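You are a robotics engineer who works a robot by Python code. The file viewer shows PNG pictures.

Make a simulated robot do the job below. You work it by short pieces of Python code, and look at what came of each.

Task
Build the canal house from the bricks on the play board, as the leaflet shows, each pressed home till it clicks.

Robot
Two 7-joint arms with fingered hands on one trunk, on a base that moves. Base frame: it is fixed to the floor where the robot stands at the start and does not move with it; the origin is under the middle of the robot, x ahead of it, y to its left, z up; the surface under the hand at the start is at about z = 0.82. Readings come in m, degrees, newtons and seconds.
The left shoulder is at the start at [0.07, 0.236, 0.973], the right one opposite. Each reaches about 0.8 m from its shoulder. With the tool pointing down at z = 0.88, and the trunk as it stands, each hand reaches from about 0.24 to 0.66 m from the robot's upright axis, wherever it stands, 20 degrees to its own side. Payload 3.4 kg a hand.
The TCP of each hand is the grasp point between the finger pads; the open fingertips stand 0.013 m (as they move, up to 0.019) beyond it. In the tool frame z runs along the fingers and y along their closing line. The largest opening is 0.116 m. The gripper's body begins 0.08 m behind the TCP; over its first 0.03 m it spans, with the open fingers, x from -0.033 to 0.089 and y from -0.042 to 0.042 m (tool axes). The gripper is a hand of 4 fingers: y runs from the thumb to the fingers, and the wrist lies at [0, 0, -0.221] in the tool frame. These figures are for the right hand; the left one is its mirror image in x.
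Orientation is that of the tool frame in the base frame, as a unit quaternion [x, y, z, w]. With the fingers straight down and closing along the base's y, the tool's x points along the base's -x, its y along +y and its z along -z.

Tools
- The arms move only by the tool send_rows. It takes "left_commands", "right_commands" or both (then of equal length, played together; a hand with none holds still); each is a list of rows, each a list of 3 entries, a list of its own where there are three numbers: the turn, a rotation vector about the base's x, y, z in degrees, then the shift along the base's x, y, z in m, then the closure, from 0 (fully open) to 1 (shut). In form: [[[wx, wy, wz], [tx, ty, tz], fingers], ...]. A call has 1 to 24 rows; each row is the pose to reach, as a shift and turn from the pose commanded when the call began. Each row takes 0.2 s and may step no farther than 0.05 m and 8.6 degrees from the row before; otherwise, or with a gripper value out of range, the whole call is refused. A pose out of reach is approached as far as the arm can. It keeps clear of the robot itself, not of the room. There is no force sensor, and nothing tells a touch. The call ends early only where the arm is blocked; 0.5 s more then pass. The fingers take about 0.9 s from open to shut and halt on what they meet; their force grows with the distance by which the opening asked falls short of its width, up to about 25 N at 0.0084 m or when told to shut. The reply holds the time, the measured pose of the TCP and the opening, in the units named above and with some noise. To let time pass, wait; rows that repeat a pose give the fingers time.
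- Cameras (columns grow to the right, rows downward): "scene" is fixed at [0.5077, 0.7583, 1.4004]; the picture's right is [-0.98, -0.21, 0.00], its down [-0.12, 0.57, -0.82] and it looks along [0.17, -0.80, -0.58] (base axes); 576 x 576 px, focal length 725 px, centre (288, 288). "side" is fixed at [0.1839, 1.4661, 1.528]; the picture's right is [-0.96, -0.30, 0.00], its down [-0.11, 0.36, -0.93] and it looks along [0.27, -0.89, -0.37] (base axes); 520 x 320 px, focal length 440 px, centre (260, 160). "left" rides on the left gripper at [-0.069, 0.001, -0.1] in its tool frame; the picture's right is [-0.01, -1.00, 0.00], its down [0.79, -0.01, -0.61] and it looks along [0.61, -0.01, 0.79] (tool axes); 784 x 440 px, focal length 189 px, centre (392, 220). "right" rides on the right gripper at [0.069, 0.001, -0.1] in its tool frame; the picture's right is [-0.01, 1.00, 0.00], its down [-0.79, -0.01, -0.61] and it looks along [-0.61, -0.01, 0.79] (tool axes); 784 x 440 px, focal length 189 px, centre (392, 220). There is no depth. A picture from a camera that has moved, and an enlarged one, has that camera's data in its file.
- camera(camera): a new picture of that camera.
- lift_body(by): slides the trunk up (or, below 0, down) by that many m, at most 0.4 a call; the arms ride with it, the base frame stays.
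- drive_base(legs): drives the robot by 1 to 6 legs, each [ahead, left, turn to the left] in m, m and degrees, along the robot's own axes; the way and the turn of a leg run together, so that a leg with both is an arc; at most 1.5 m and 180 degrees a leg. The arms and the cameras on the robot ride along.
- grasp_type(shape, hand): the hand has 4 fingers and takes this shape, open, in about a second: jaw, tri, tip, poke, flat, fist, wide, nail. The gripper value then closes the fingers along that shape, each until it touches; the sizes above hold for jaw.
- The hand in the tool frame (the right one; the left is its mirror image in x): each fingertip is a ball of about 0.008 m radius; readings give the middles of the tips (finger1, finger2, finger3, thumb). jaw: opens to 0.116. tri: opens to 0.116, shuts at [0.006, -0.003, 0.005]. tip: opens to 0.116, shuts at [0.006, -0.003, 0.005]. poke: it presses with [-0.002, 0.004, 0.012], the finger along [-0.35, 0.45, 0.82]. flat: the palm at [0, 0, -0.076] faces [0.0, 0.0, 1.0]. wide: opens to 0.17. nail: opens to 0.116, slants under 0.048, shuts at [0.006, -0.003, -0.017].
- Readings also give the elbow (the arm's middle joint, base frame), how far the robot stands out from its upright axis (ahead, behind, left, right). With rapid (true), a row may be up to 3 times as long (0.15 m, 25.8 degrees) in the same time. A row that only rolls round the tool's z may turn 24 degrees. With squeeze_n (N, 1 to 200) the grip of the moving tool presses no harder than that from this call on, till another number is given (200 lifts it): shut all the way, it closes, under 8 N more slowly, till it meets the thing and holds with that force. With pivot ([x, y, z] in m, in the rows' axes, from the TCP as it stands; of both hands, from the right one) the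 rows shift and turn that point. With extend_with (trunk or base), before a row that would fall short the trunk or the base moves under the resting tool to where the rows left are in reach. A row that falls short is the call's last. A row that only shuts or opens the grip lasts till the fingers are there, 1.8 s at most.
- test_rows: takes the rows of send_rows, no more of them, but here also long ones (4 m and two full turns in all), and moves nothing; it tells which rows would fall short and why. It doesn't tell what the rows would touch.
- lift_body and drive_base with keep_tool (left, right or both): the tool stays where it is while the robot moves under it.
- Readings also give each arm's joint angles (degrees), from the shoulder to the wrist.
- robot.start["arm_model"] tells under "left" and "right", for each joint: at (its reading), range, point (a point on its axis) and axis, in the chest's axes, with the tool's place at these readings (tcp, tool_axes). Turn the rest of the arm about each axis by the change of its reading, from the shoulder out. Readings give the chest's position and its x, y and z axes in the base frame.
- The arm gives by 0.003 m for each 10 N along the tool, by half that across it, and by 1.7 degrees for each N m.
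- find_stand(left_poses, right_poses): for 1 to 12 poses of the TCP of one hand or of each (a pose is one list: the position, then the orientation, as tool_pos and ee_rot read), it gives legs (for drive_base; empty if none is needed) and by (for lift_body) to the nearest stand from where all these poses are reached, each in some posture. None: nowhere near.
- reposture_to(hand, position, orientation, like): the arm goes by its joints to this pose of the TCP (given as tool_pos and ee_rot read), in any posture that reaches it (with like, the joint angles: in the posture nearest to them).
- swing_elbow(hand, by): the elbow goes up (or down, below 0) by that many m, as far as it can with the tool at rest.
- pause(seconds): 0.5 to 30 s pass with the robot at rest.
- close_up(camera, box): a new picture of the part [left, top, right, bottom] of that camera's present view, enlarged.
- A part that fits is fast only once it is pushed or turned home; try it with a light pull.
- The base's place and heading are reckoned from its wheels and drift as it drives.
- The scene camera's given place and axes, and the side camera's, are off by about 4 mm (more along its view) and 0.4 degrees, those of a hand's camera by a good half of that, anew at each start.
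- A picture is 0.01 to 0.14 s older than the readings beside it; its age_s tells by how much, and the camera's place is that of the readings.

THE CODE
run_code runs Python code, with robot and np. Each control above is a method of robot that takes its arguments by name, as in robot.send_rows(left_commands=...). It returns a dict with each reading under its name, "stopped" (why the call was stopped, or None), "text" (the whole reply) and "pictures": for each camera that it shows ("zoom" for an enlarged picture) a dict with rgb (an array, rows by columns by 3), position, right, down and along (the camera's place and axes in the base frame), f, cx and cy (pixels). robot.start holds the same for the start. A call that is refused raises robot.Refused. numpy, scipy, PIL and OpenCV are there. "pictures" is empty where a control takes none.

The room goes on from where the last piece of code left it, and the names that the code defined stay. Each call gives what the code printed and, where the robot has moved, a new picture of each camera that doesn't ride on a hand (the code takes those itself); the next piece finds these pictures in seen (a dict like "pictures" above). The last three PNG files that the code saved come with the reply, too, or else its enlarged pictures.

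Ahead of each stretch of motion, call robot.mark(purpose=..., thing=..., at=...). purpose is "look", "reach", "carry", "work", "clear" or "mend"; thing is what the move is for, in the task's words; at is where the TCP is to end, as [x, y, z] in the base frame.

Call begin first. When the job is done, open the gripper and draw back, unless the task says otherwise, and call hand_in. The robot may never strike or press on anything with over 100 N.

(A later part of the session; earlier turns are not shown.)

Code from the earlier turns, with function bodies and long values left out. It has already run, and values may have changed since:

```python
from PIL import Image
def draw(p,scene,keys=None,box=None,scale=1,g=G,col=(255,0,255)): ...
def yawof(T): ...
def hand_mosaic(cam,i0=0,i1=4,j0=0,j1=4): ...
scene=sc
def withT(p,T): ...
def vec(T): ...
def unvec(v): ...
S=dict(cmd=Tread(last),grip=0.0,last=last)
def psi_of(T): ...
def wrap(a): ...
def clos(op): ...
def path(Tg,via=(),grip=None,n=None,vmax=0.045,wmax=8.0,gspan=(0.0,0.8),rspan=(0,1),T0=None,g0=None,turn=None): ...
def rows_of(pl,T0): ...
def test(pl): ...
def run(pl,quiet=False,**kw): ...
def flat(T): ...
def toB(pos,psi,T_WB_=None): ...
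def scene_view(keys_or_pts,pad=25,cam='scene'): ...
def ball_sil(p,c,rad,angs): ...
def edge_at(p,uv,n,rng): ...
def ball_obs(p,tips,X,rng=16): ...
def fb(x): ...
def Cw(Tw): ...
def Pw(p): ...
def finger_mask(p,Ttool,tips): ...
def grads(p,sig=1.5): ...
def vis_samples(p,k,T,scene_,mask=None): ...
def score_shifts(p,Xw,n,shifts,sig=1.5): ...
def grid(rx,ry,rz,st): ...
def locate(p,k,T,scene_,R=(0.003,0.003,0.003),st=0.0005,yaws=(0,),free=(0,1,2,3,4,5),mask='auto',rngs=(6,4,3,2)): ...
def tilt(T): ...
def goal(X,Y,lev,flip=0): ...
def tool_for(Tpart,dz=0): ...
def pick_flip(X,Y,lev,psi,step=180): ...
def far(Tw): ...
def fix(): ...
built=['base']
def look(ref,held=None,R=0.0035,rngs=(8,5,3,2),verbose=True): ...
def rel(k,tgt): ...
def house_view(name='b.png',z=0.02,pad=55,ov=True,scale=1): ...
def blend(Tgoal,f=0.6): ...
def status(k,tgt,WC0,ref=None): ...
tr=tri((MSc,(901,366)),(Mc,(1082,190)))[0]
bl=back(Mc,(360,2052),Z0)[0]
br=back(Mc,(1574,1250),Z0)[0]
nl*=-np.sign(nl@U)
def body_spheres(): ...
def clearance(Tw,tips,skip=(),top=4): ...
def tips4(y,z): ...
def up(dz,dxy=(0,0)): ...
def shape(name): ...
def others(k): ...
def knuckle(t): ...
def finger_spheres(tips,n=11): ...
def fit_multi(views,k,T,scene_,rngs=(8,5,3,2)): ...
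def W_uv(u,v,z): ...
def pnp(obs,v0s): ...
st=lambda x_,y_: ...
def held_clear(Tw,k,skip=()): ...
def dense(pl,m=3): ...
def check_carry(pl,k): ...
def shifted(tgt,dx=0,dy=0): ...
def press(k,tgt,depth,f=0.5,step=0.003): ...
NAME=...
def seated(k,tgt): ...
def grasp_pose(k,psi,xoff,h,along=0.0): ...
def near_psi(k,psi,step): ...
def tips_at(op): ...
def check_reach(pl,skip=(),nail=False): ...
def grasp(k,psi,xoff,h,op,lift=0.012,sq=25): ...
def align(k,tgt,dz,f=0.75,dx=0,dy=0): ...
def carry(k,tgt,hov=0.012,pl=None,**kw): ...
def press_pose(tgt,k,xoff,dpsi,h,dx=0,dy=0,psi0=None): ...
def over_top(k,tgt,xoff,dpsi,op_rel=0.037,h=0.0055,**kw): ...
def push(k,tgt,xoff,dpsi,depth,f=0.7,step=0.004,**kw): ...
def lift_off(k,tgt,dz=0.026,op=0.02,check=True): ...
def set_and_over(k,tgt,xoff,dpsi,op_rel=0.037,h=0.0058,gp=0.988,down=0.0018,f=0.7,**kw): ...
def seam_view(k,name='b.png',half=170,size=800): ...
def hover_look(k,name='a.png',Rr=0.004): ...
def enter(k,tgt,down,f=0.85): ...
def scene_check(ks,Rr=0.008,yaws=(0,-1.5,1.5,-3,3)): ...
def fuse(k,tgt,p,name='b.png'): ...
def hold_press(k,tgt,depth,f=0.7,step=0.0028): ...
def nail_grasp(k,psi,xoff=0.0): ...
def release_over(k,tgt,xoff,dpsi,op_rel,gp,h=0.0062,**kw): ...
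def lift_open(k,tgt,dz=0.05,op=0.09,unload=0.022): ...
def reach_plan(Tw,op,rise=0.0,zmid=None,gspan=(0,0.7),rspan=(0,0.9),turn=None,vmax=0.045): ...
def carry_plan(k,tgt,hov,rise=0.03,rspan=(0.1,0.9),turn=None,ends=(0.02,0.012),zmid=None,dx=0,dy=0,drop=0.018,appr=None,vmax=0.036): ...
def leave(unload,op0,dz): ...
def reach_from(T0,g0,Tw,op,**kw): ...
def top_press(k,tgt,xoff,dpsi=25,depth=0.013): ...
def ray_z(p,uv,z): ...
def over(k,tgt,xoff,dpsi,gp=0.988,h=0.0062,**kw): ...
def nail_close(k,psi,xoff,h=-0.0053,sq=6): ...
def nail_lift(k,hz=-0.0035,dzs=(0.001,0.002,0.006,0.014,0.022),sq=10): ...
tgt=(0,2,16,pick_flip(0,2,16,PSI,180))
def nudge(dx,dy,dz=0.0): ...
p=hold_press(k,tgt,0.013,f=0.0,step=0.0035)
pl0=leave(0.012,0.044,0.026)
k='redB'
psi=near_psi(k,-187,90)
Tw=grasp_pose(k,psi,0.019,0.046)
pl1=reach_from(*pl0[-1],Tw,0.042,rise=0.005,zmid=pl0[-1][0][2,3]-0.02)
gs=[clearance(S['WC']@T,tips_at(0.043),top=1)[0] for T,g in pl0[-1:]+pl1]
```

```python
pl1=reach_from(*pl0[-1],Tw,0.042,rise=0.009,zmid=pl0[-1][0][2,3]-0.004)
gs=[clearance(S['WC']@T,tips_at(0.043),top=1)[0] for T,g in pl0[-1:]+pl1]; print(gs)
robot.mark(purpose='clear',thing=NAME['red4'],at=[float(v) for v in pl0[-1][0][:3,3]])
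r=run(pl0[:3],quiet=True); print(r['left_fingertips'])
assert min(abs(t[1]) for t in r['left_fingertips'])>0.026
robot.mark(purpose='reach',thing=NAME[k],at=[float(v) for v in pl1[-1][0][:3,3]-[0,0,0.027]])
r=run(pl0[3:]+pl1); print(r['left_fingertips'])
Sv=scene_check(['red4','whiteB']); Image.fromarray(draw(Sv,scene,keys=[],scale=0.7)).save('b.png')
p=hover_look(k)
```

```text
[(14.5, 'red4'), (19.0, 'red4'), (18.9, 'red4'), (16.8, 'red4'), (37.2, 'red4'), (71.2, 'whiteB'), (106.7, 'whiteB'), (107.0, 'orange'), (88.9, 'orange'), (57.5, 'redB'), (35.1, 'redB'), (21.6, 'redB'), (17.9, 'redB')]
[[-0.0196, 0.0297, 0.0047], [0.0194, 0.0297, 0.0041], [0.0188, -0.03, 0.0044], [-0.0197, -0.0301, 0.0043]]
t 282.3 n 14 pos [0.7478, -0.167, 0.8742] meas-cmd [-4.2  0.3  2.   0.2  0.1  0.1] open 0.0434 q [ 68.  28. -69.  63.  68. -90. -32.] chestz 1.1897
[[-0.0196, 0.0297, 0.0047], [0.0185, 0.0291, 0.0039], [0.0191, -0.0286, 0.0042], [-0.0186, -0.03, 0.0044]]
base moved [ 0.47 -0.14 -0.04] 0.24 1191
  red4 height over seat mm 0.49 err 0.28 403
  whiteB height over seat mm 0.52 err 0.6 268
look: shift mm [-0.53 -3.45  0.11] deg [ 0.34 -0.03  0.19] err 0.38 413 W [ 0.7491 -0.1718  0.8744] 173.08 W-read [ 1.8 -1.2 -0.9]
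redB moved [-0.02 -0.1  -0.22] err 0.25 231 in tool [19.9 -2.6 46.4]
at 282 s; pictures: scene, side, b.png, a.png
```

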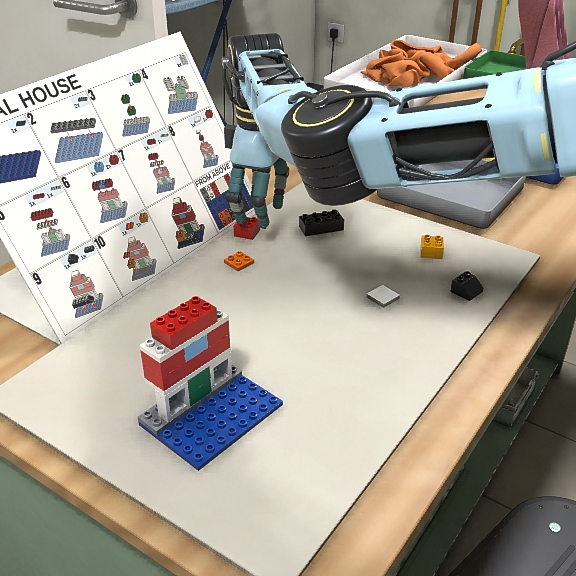

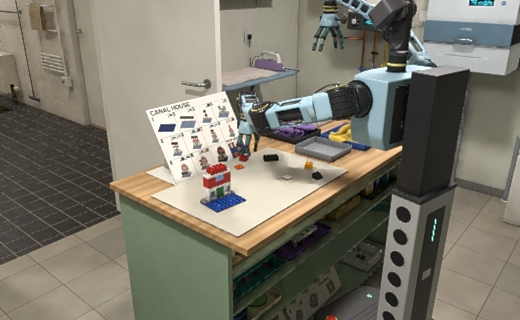

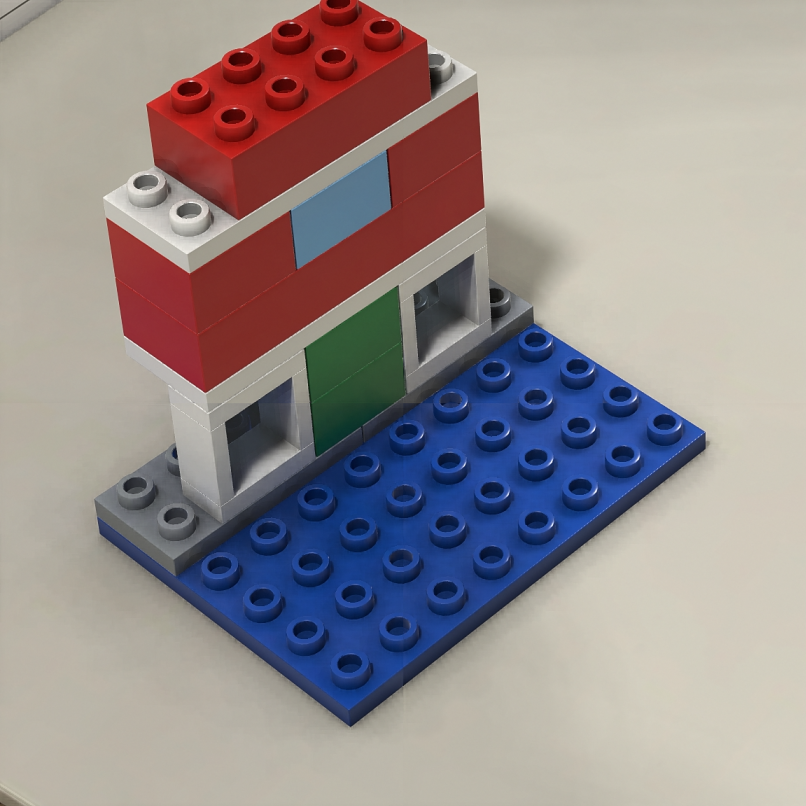

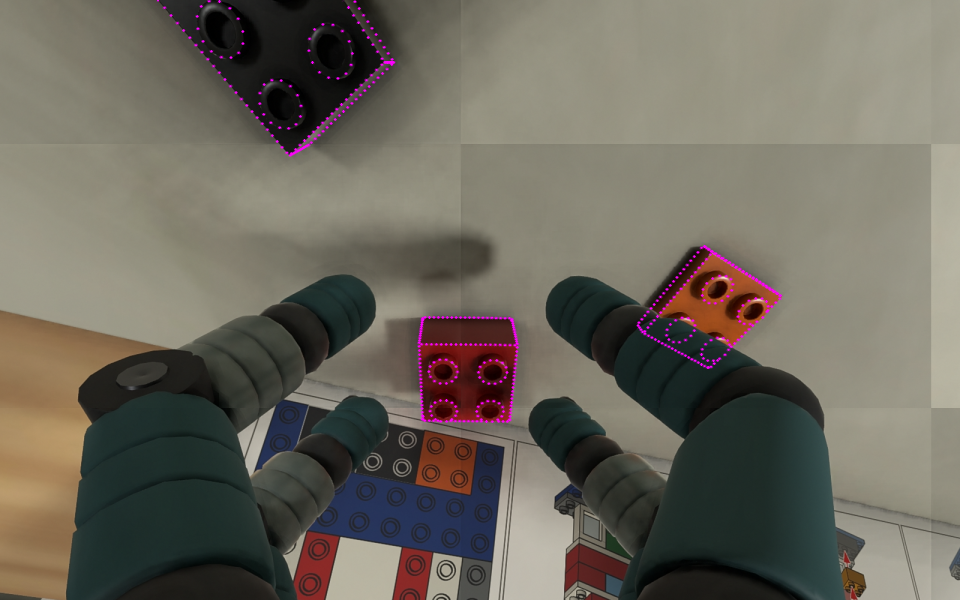

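```python
p=grasp(k,psi,0.019,0.0185,0.021,lift=0.016)
PSI=yawof(scene['base'])
tgt=(0,2,19,pick_flip(0,2,19,PSI,90)); print(tgt)
pl=carry_plan(k,tgt,0.012,rise=0.05,ends=(0.015,0.04),drop=0.016,vmax=0.042); check_carry(pl,k)
Ts=[S['WC']@T for T in dense(pl)]; mc=min(held_clear(T,k)[0] for T in Ts[:-4]); print(mc)
```

```text
t 285.9 n 1 pos [0.7513, -0.1634, 0.847] meas-cmd [-2.   1.2  2.8 -0.1  0.   0. ] open 0.0212 q [ 66.  28. -69.  60.  67. -87. -34.] chestz 1.1898
[[-0.0198, 0.017, 0.0039], [0.0187, 0.0222, 0.006], [0.0186, -0.0219, 0.0059], [-0.019, -0.0184, 0.0047]]
t 286.9 n 2 pos [0.7508, -0.1629, 0.8611] meas-cmd [-2.5  1.7  0.9 -0.1  0.  -0.1] open 0.0212 q [ 67.  28. -68.  62.  68. -89. -33.] chestz 1.1897
[[-0.0189, 0.0184, 0.0045], [0.0187, 0.0222, 0.006], [0.0197, -0.0214, 0.006], [-0.0194, -0.0177, 0.0044]]
look: shift mm [ 2.57  1.24 -0.49] deg [-0.13  0.08 -0.14] err 0.36 386 W [ 0.7527 -0.1682  0.8619] 172.65 W-read [ 2.4 -1.7 -0.3]
held: moved in hand [-2.03  0.07  1.74] hold [16.97  0.07 20.24] err 0.22 205
height 13.7 tilt [ 0.31 -0.69]
(0, 2, 19, 90)
rows 14 | hand (19.6, 'red4') | part [44.7, 48.5, 63.0, 86.4, 110.4, 130.5, 147.0, 121.0, 85.2, 48.4, 26.5, 20.5, 12.4, 8.8] | every row is in reach
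15.1
at 287 s; pictures: scene, side, a.png
```

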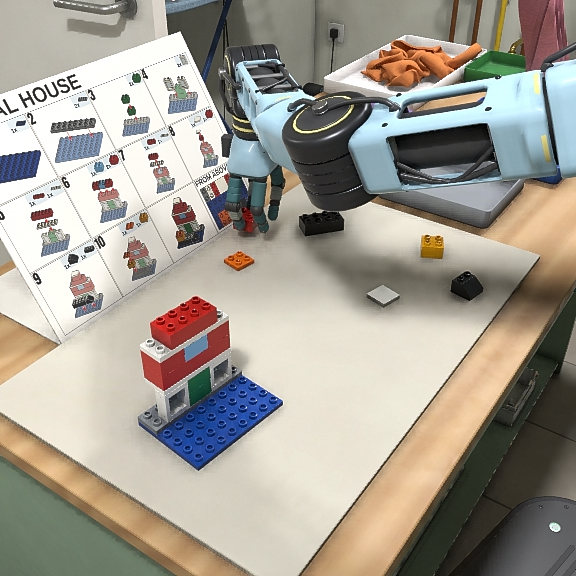

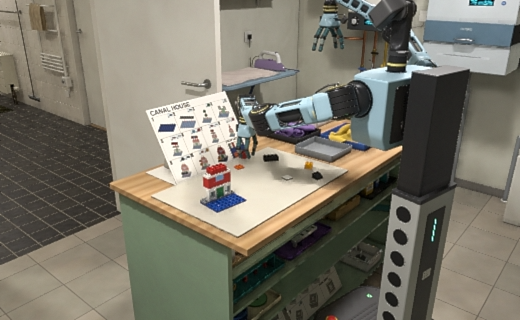

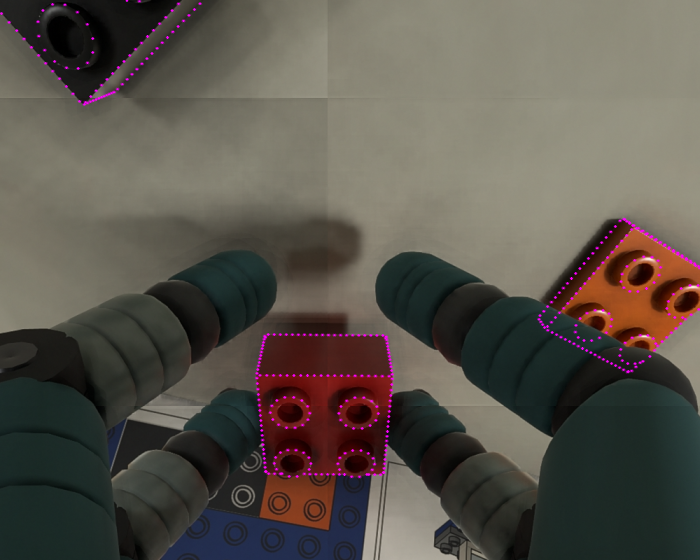

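```python
p=carry(k,tgt,pl=pl)
p=align(k,tgt,0.0056,f=0.7); fuse(k,tgt,p)
```

```text
t 291.0 n 14 pos [0.7207, 0.1883, 0.9812] meas-cmd [-2.8  1.2  0.8 -0.2 -0.1 -0.1] open 0.022 q [ 56. 100. -57. 108.  96. -86.  13.] chestz 1.188
look: shift mm [ 1.22  1.37 -0.68] deg [-0.43 -0.34 -0.04] err 0.3 1250 W [0.7252 0.1854 0.9817] -120.12 W-read [ 1.9  0.6 -0.9]
held: moved in hand [-0.03  0.02 -0.61] hold [16.94  0.09 19.63] err 0.3 199
rel [-1.   -1.32 12.31  0.69 -0.23 -0.24]
rel [ 0.73  0.39  6.44  0.14  0.06 -0.27] hold [16.9  0.2 19.6]
fused rel [ 0.98  0.48  6.82  0.3   0.13 -0.52] 0.44 [105, 197] base in scene view [ 0.02 -0.   -0.  ]
at 292 s; pictures: scene, side, a.png, b.png
```

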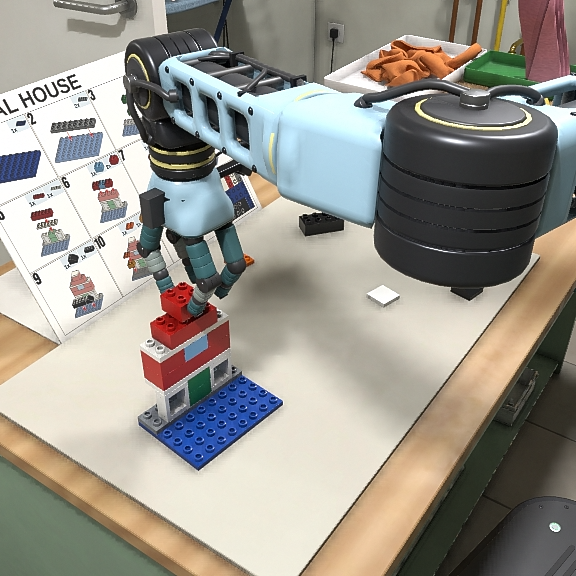

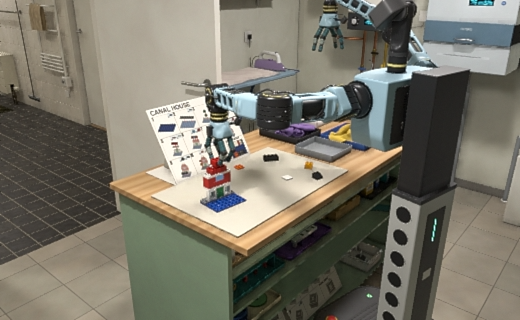

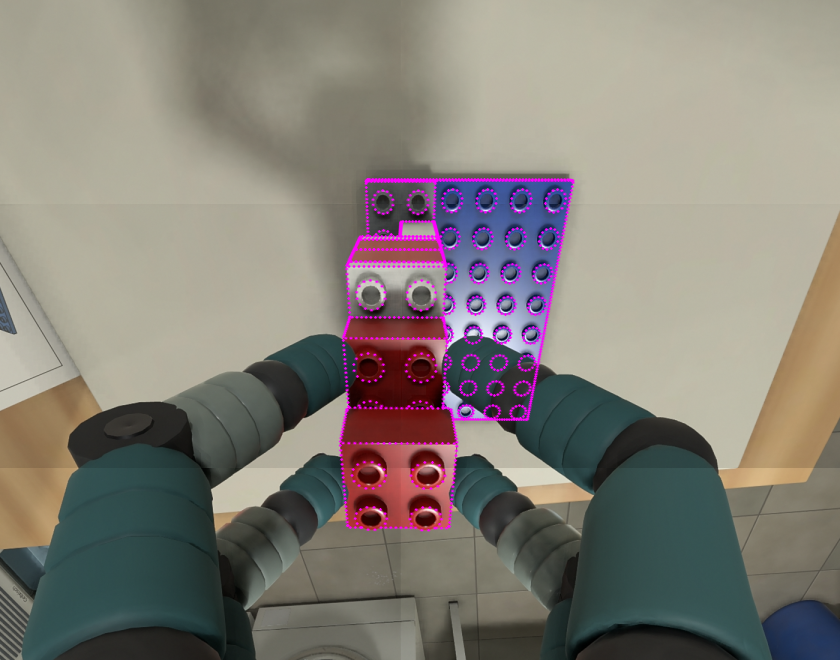

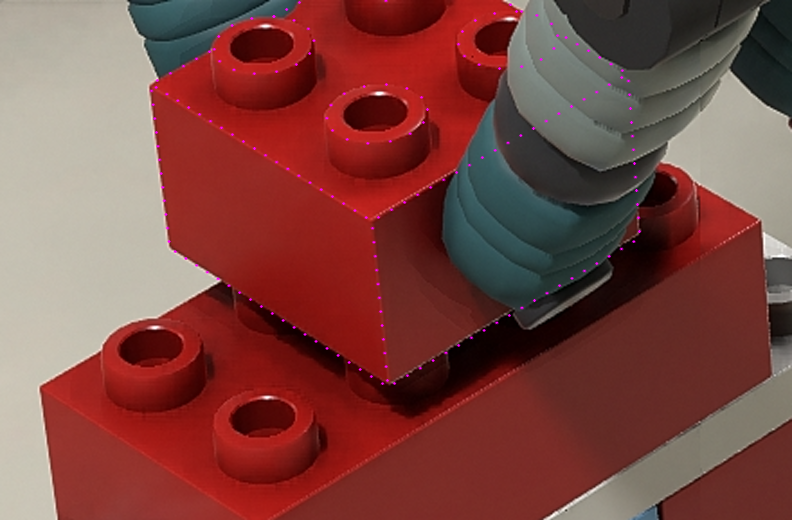

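```python
p=enter(k,tgt,0.0024,f=0.75); fuse(k,tgt,p)
v=rel(k,tgt)
if abs(v[0])<0.55 and abs(v[1])<0.45 and v[2]<4.15:
    r=run([(up(0),clos(0.042))]); print(r['left_fingertips'])
```

```text
rel [-0.19  0.08  3.27 -0.12 -0.21  0.03] give [0.2 0.2 1.1] hold [16.9  0.2 19.4] tips [[-0.0184, 0.0191, 0.0052], [0.0189, 0.0216, 0.0055], [0.019, -0.0203, 0.0048], [-0.0194, -0.0177, 0.0044]]
fused rel [ 0.13  0.13  3.71 -0.13 -0.29 -0.2 ] 0.48 [110, 197] base in scene view [ 0.02 -0.   -0.  ]
t 294.2 n 1 pos [0.722, 0.1874, 0.9702] meas-cmd [-2.3  0.7  1.  -0.1  0.1 -0. ] open 0.0403 q [ 55.  99. -57. 107.  95. -86.  14.] chestz 1.188
[[-0.0193, 0.0289, 0.0055], [0.0184, 0.0194, 0.0017], [0.019, -0.0218, 0.003], [-0.0185, -0.0291, 0.0053]]
at 294 s; pictures: scene, side, b.png
```

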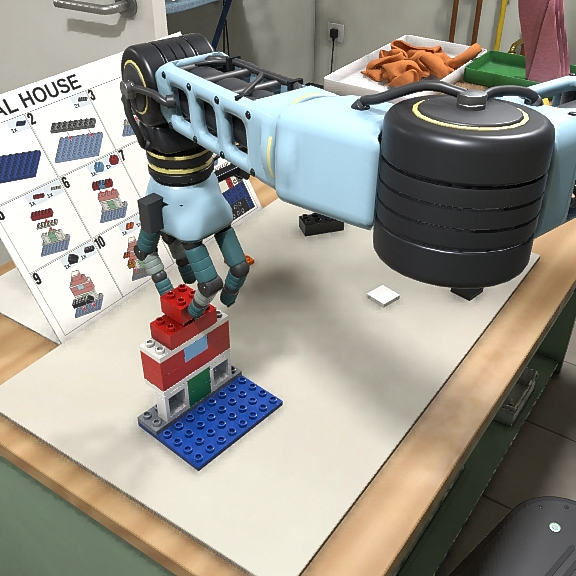

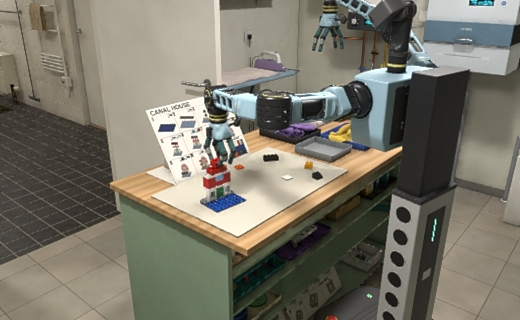

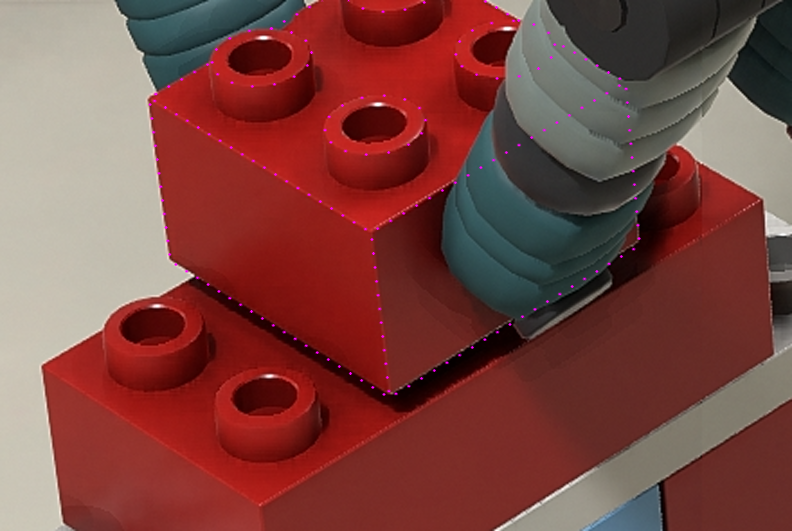

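```python
r=run([(up(0),clos(0.07))]); print(r['left_fingertips'])
```

```text
t 295.2 n 1 pos [0.7219, 0.1873, 0.9703] meas-cmd [-2.4  0.6  1.1 -0.2 -0.  -0. ] open 0.0687 q [ 55.  99. -57. 107.  95. -86.  14.] chestz 1.188
[[-0.0187, 0.0423, 0.0045], [0.0198, 0.0422, 0.0052], [0.0192, -0.0416, 0.005], [-0.0177, -0.0425, 0.0048]]
at 295 s; pictures: scene, side
```

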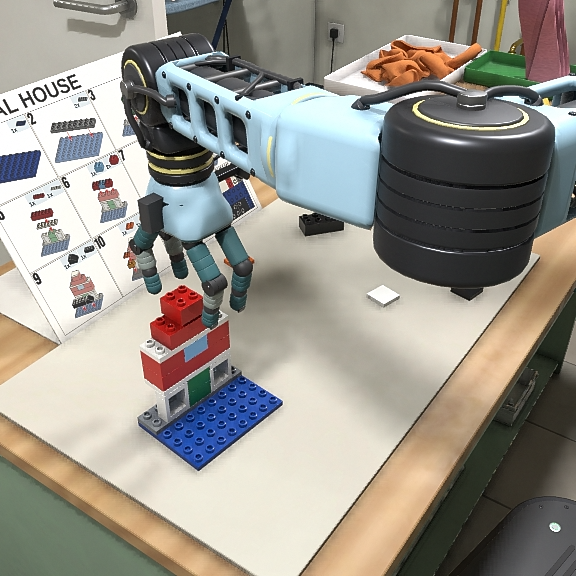

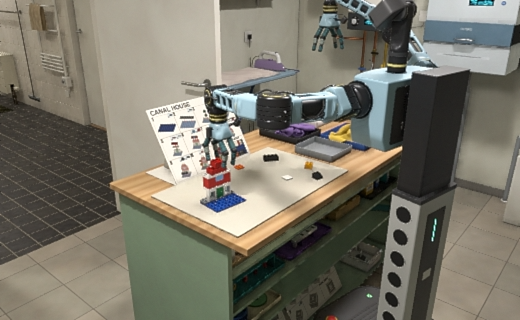

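```python
p=over(k,tgt,0.019,-25)
fuse(k,tgt,p)
v=rel(k,tgt); tp=S['last']['left_fingertips']
if abs(v[0])<0.7 and abs(v[1])<0.7 and abs(v[5])<2 and max(abs(t[1]) for t in tp)<0.0115:
    p=push(k,tgt,0.019,-25,0.013,f=0.6,step=0.0035); fuse(k,tgt,p)
```

```text
t 297.0 n 6 pos [0.7157, 0.1892, 0.9923] meas-cmd [-1.7 -0.7 -0.1 -0.2  0.1  0.1] open 0.0189 q [ 56. 101. -55. 109.  96. -89. -10.] chestz 1.188
[[-0.0201, 0.0179, 0.0048], [0.0197, 0.0195, 0.0053], [0.0185, -0.0176, 0.0048], [-0.0188, -0.0179, 0.0053]]
rel [-0.12  0.05  3.3   0.42  0.03  0.04] 0.22 208 tool off [-0.2 -1.2 -0.4]
fused rel [ 0.13  0.04  3.87  0.51  0.03 -0.22] 0.44 [178, 207] base in scene view [-0.42 -0.15  0.25]
at 297 s; pictures: scene, side, b.png
```

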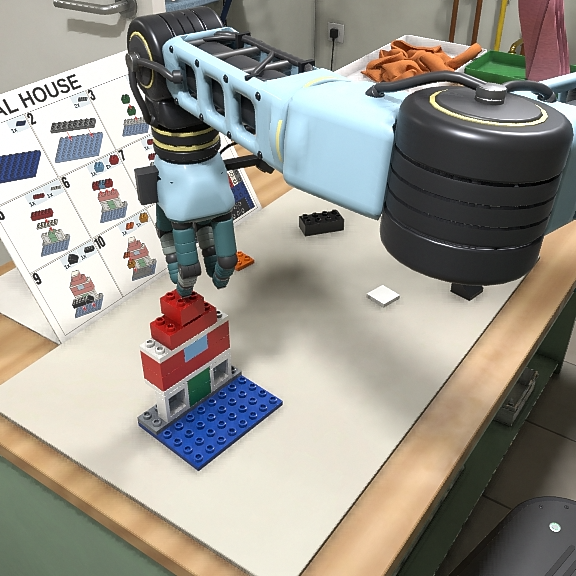

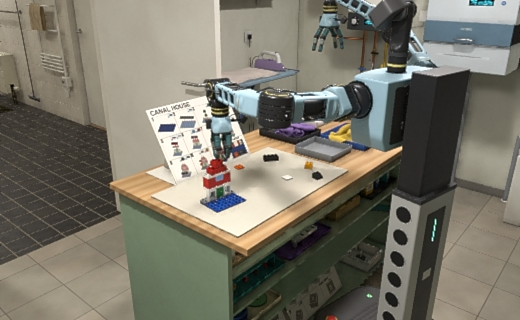

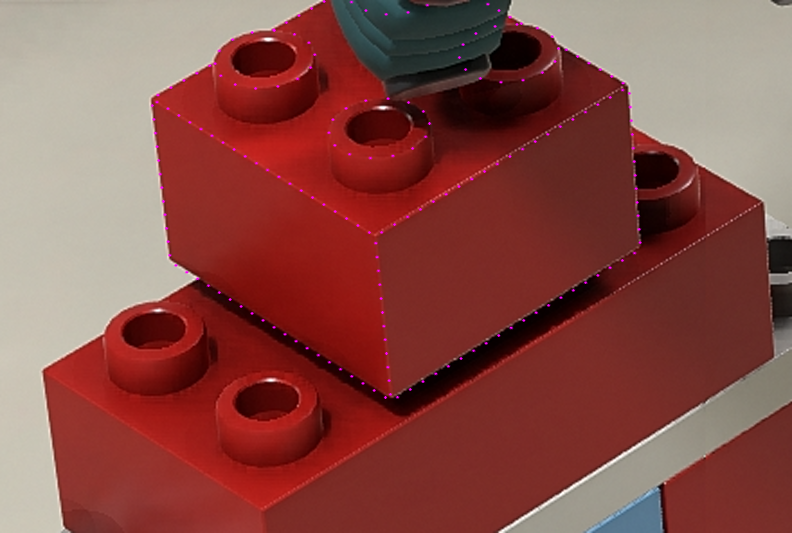

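```python
p=push(k,tgt,0.019,-25,0.013,f=0.6,step=0.0035); fuse(k,tgt,p)
```

```text
t 299.1 n 6 pos [0.7146, 0.1901, 0.9832] meas-cmd [-2.9 -0.6  9.6  0.1 -0.9  0.2] open 0.0 q [ 54. 101. -56. 109.  95. -87. -10.] chestz 1.1874
rel [ 0.25  0.02 -0.2  -0.25 -0.68  0.32] 0.22 89 give [-0.6  0.7  8.7] TCP over stud tops 11.2 [[-0.0193, 0.005, 0.0049], [0.019, 0.0067, 0.0033], [0.0196, -0.0028, 0.0037], [-0.018, -0.0035, 0.0045]]
fused rel [ 0.13  0.13  0.27 -0.16 -0.02 -0.15] 0.41 [194, 86] base in scene view [-0.42 -0.16  0.25]
at 300 s; pictures: scene, side, a.png, b.png
```

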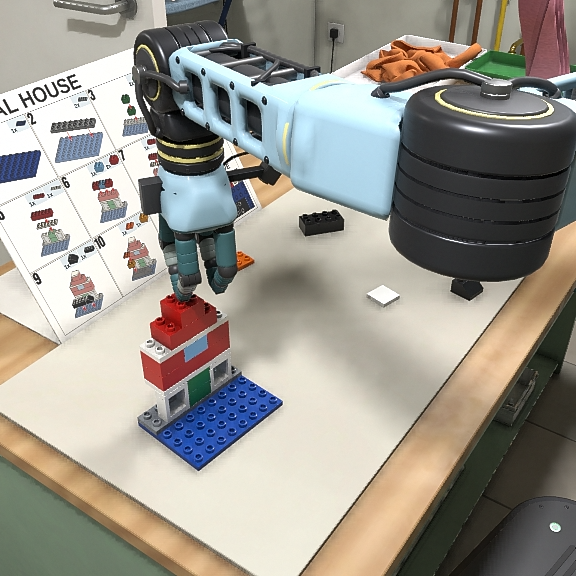

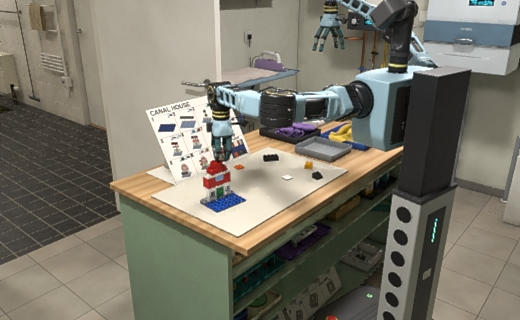

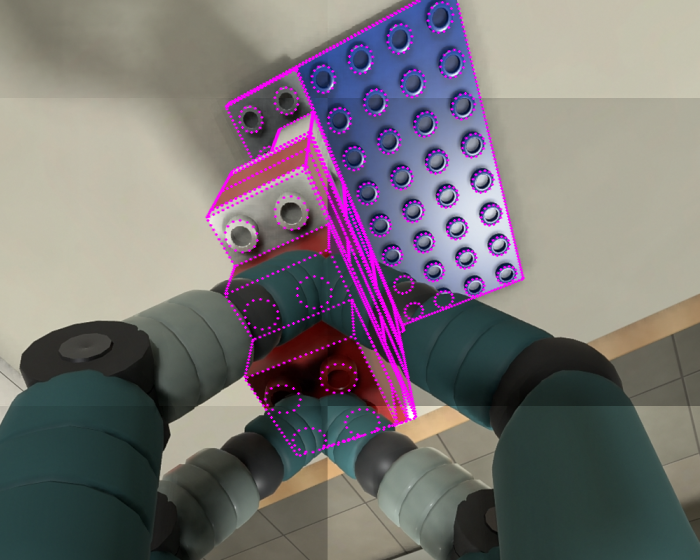

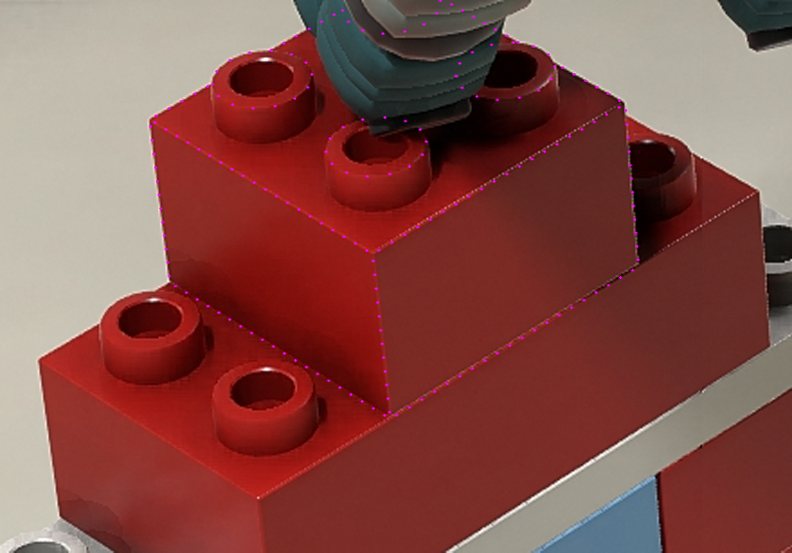

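```python
lift_open(k,tgt,dz=0.038,op=0.10,unload=0.022)
Sv=scene_check(['redB','red4']); Image.fromarray(draw(Sv,scene,keys=[],scale=0.6)).save('b.png')
p=look(built); fix()
k='tile'; psi=near_psi(k,-127,90); Tw=grasp_pose(k,psi,-0.019,0.018)
print(psi,clearance(grasp_pose(k,psi,-0.019,-0.0053),tips4(0.026,-0.015),skip=[k]))
g_=S['grip']; S['grip']=0.0; pl=reach_plan(Tw,0.042,rise=0.0,zmid=S['cmd'][2,3]-0.03,gspan=(0.0,0.6)); check_reach(pl,nail=True); S['grip']=g_
```

```text
base moved [-0.41 -0.14  0.25] 0.22 1223
  redB height over seat mm 0.47 err 0.22 186
  red4 height over seat mm 0.42 err 0.4 246
look: shift mm [ 2.3   0.72 -3.01] deg [-0.12  0.12  0.4 ] err 0.32 3001 W [0.719  0.1884 1.0134] -144.12 W-read [ 1.8  0.9 -3.2]
-126.6228239197742 [(71.9, 'slope'), (89.1, 'yellow'), (121.4, 'black4'), (122.9, 'orange')]
rows 10 | hand (21.4, 'tile') at 9 | every row is in reach
at 301 s; pictures: scene, side, b.png
```

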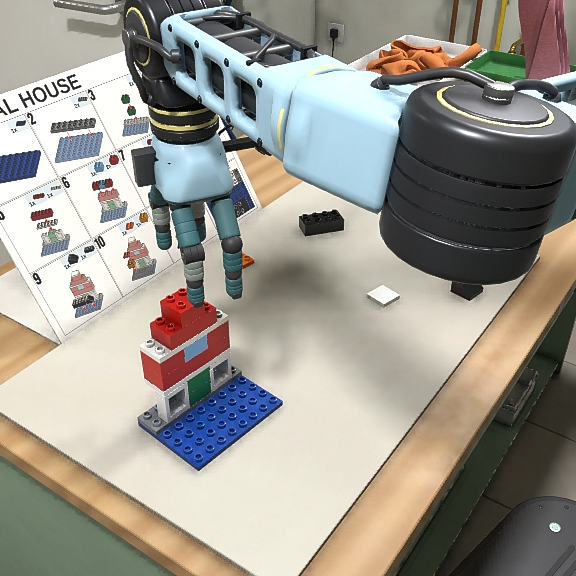

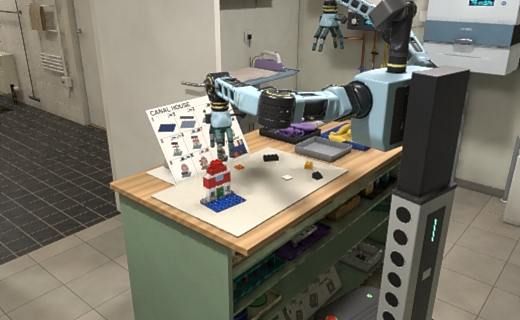

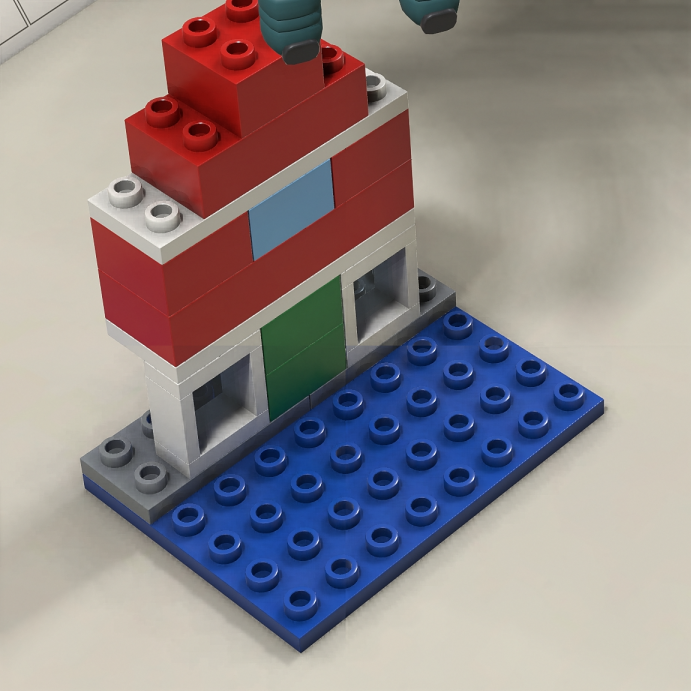

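```python
robot.mark(purpose='reach',thing=NAME[k],at=[float(v) for v in pl[-1][0][:3,3]-[0,0,0.023]])
shape('nail')
r=run(pl); print(r['left_fingertips'])
p=hover_look(k)
```

```text
nail 302.0 None [[-0.0198, 0.0661, 0.0047], [0.0192, 0.0654, 0.0044], [0.0187, -0.0655, 0.0043], [-0.0183, -0.0664, 0.0049]]
t 305.2 n 10 pos [0.5576, -0.0275, 0.8453] meas-cmd [-0.5  2.3  1.1 -0.3 -0.  -0.3] open 0.0416 q [ 49.  64. -71. 128.  65. -86.  59.] chestz 1.1882
[[-0.019, 0.0263, -0.0148], [0.0184, 0.0261, -0.0157], [0.0188, -0.027, -0.0171], [-0.0185, -0.0256, -0.0149]]
look: shift mm [ 0.08  1.35 -1.28] deg [ 0.37 -0.12 -1.16] err 0.2 55 W [ 0.5597 -0.0283  0.8459] -127.52 W-read [ 1.4  1.2 -0.8]
tile moved [-1.78 -1.56 -0.59] err 0.54 110 in tool [-20.3  -1.4  17.9]
at 305 s; pictures: scene, side, a.png
```

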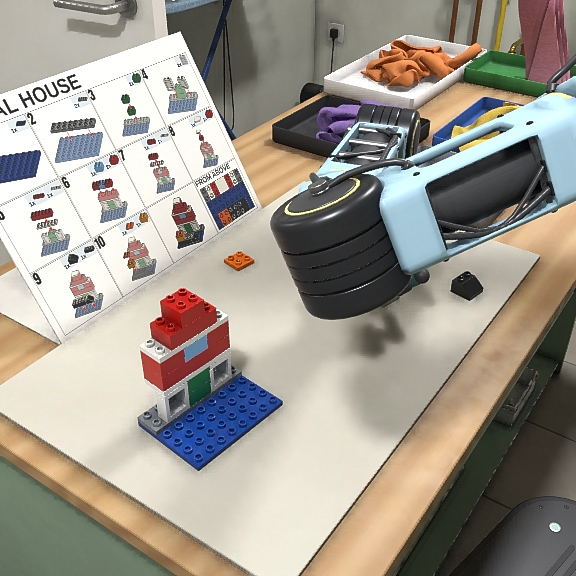

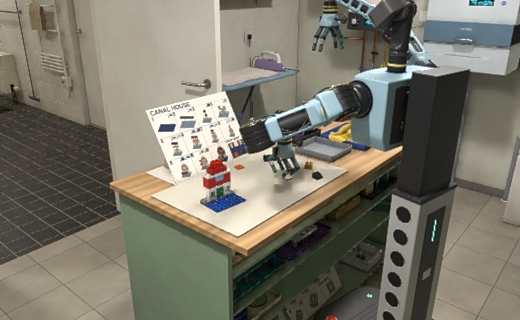

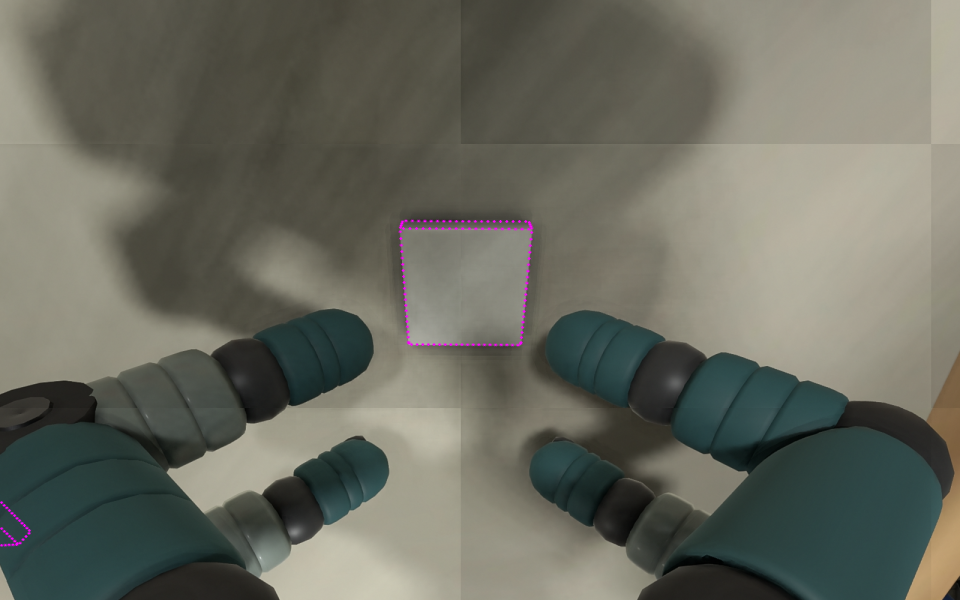

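```python
r=nail_close(k,psi,-0.019)
p=hand_mosaic('left',0,4,0,3); Image.fromarray(p['rgb'][300:1100,1100:2100]).resize((750,600)).save('a.png')
```

```text
t 306.3 n 4 pos [0.5549, -0.029, 0.8223] meas-cmd [-1.3  1.   1.3  0.  -0.2 -0. ] open 0.0416 q [ 47.  63. -73. 126.  62. -84.  60.] chestz 1.1882
[[-0.019, 0.0263, -0.0148], [0.0184, 0.0261, -0.0157], [0.0188, -0.027, -0.0171], [-0.0185, -0.0256, -0.0149]]
t 307.7 n 1 pos [0.5548, -0.0293, 0.8227] meas-cmd [-1.4  0.7  1.7 -0.  -0.1 -0. ] open 0.0184 q [ 47.  63. -73. 127.  62. -83.  60.] chestz 1.1882
[[-0.0192, 0.0198, -0.0176], [0.0189, 0.0116, -0.0171], [0.0186, -0.0124, -0.0181], [-0.0188, -0.02, -0.0167]]
at 308 s; pictures: scene, side, a.png
```

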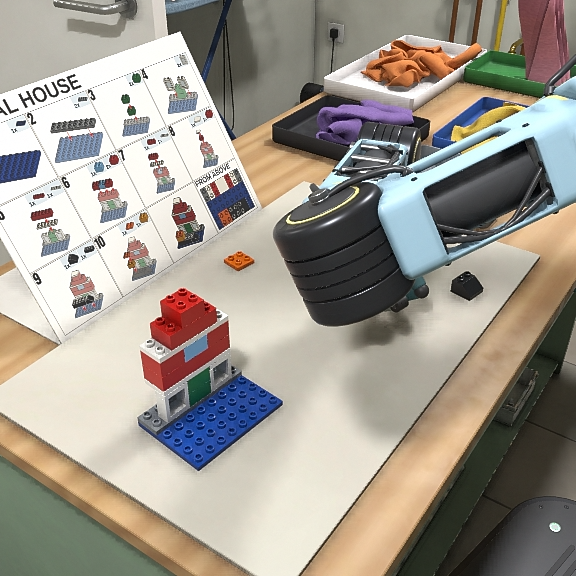

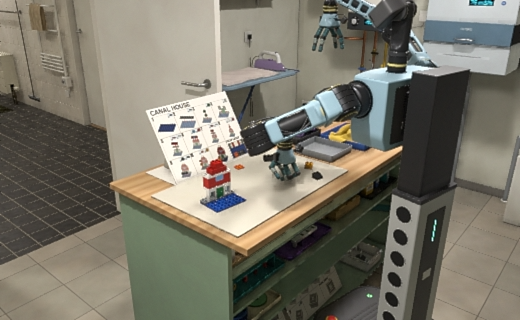

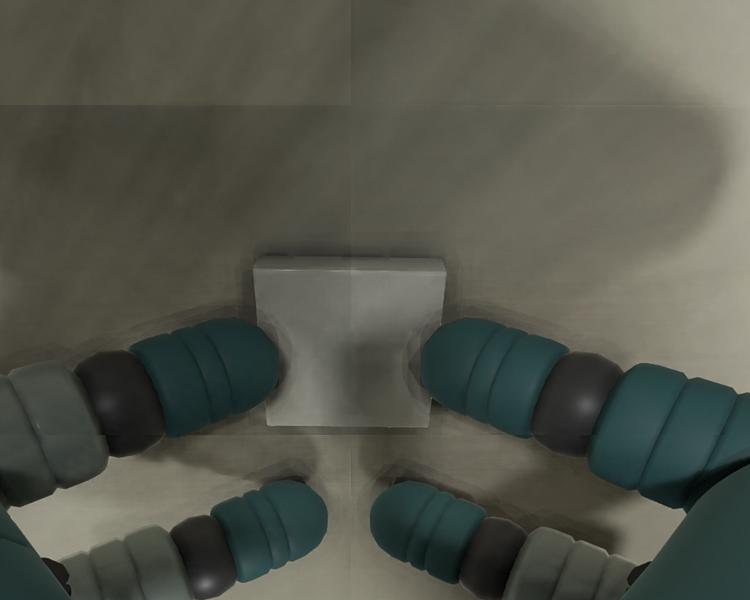

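```python
r=run([(up(dz),1.0) for dz in (0.001,0.0018,0.0022)]); print(r['left_fingertips'])
p=hand_mosaic('left',0,4,0,3); Image.fromarray(p['rgb'][300:1100,1100:2100]).resize((750,600)).save('a.png')
```

```text
t 309.1 n 3 pos [0.5542, -0.0288, 0.8246] meas-cmd [-2.   1.2  1.4 -0.  -0.1 -0. ] open 0.0135 q [ 47.  63. -73. 127.  62. -84.  60.] chestz 1.1882
[[-0.0185, 0.0175, -0.0177], [0.019, 0.0058, -0.0183], [0.0193, -0.0057, -0.0185], [-0.0194, -0.0179, -0.0179]]
at 309 s; pictures: scene, side, a.png
```

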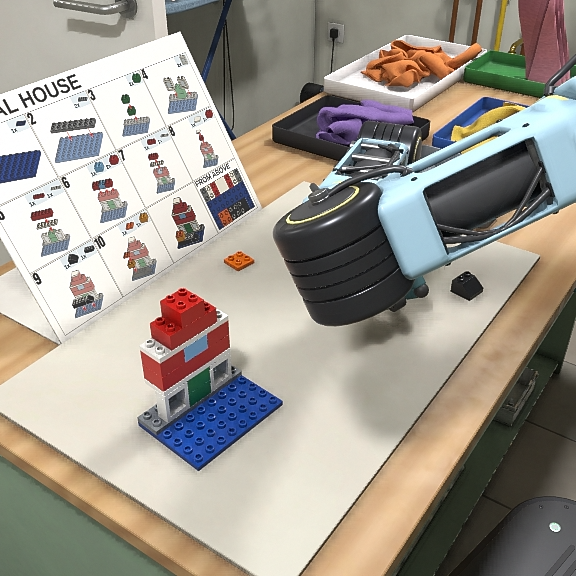

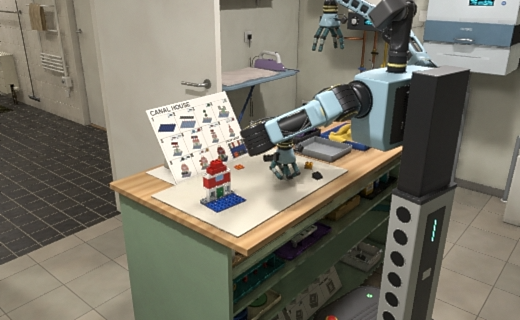

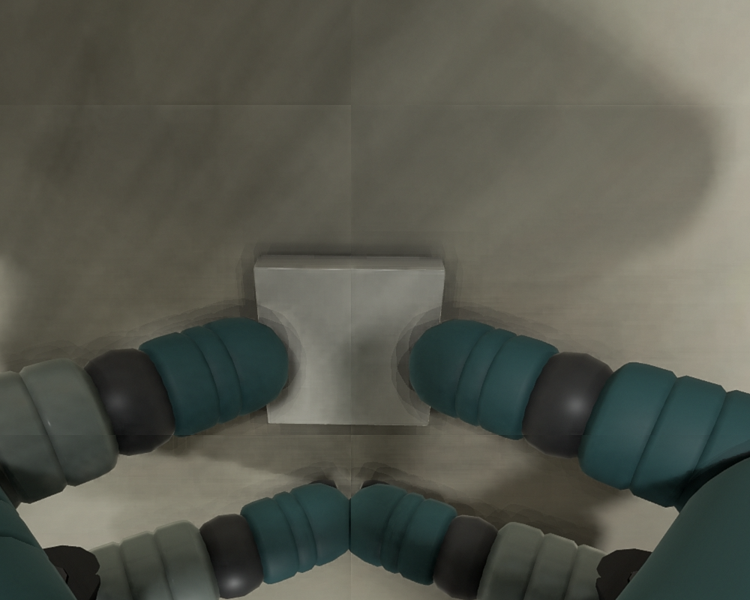

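```python
p=nail_lift(k,hz=-0.003,dzs=(0.003,0.011,0.019),sq=8)
```

```text
t 310.1 n 3 pos [0.5537, -0.0293, 0.843] meas-cmd [-2.5  0.7  0.8 -0.  -0.1 -0.1] open 0.0132 q [ 48.  64. -71. 129.  64. -86.  60.] chestz 1.1882
[[-0.0185, 0.0175, -0.0177], [0.019, 0.0058, -0.0183], [0.0192, -0.0068, -0.0185], [-0.0194, -0.0179, -0.0179]]
look: shift mm [ 2.29  0.03 -0.46] deg [-0.   -0.09  0.59] err 0.28 153 W [ 0.5562 -0.0308  0.844 ] -126.62 W-read [ 1.9  0.4 -0.4]
held: moved in hand [ 1.86  0.1  -0.71] hold [-17.14   0.1   -3.71] err 0.15 80
height 19.7 tilt [0.21 0.86]
at 310 s; pictures: scene, side, a.png
```

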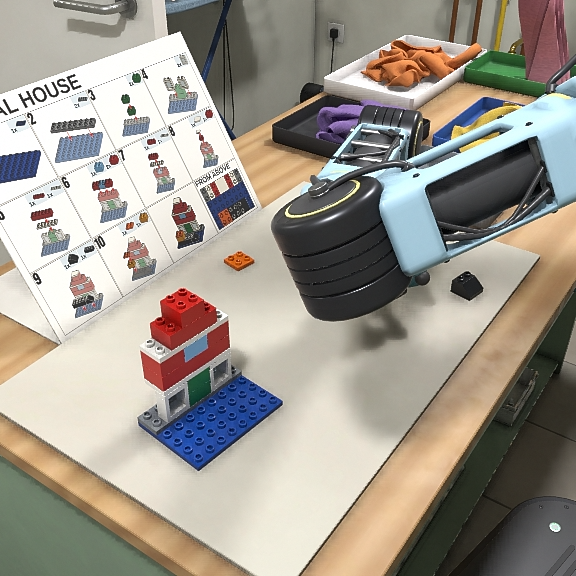

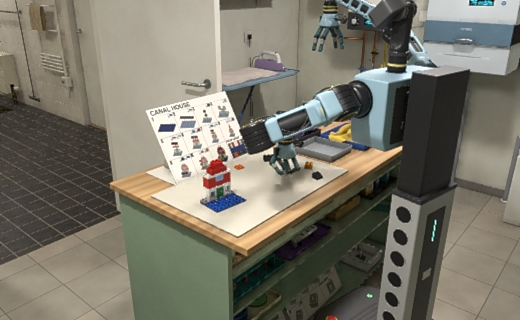

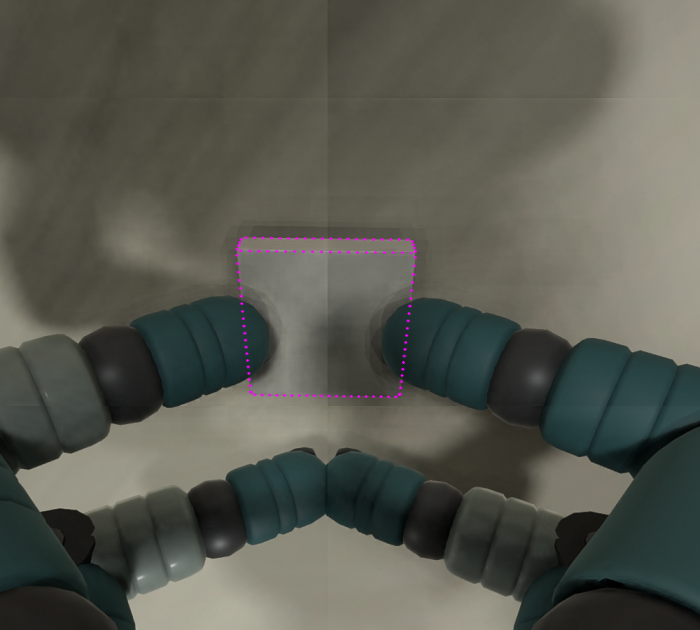

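```python
PSI=yawof(scene['base'])
tgt=(0,2,22,pick_flip(0,2,22,PSI,90)); print(tgt)
pl=carry_plan(k,tgt,0.012,rise=0.07,ends=(0.015,0.04),drop=0.016,vmax=0.038); check_carry(pl,k)
Ts=[S['WC']@T for T in dense(pl)]; mc=min(held_clear(T,k)[0] for T in Ts[:-4]); hc=min(clearance(T,S['last']['left_fingertips'],skip=[k],top=1)[0][0] for T in Ts); print(mc,hc)
if mc>9 and hc>10:
    p=carry(k,tgt,pl=pl)
    p=align(k,tgt,0.0056,f=0.7); fuse(k,tgt,p)
```

```text
(0, 2, 22, 0)
rows 14 | hand (18.3, 'redB') | part [73.6, 77.9, 95.3, 126.3, 161.8, 170.3, 145.9, 118.4, 90.0, 61.5, 31.3, 19.3, 11.5, 8.2] | every row is in reach
14.1 18.3
t 314.1 n 14 pos [0.7392, 0.2157, 0.9767] meas-cmd [-1.7 -0.3  1.3 -0.1  0.2  0.2] open 0.0132 q [ 54. 101. -57. 103.  95. -86.   8.] chestz 1.1883
look: shift mm [-0.06  0.15  0.71] deg [-0.16  0.31  0.34] err 0.3 1461 W [0.743  0.2128 0.978 ] -119.45 W-read [ 0.9  0.7 -0.2]
held: moved in hand [-0.03  0.19  0.1 ] hold [-17.17   0.29  -3.61] err 0.17 80
rel [ 0.77  0.51 12.76  0.35 -0.05 -0.18]
rel [-0.63 -0.04  4.98  0.6  -0.3  -0.25] hold [-17.2   0.3  -3.7]
fused rel [-0.58  0.01  5.06  1.02 -0.39 -0.42] 0.12 [7, 79] base in scene view [-0. -0. -0.]
at 315 s; pictures: scene, side, a.png, b.png
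```

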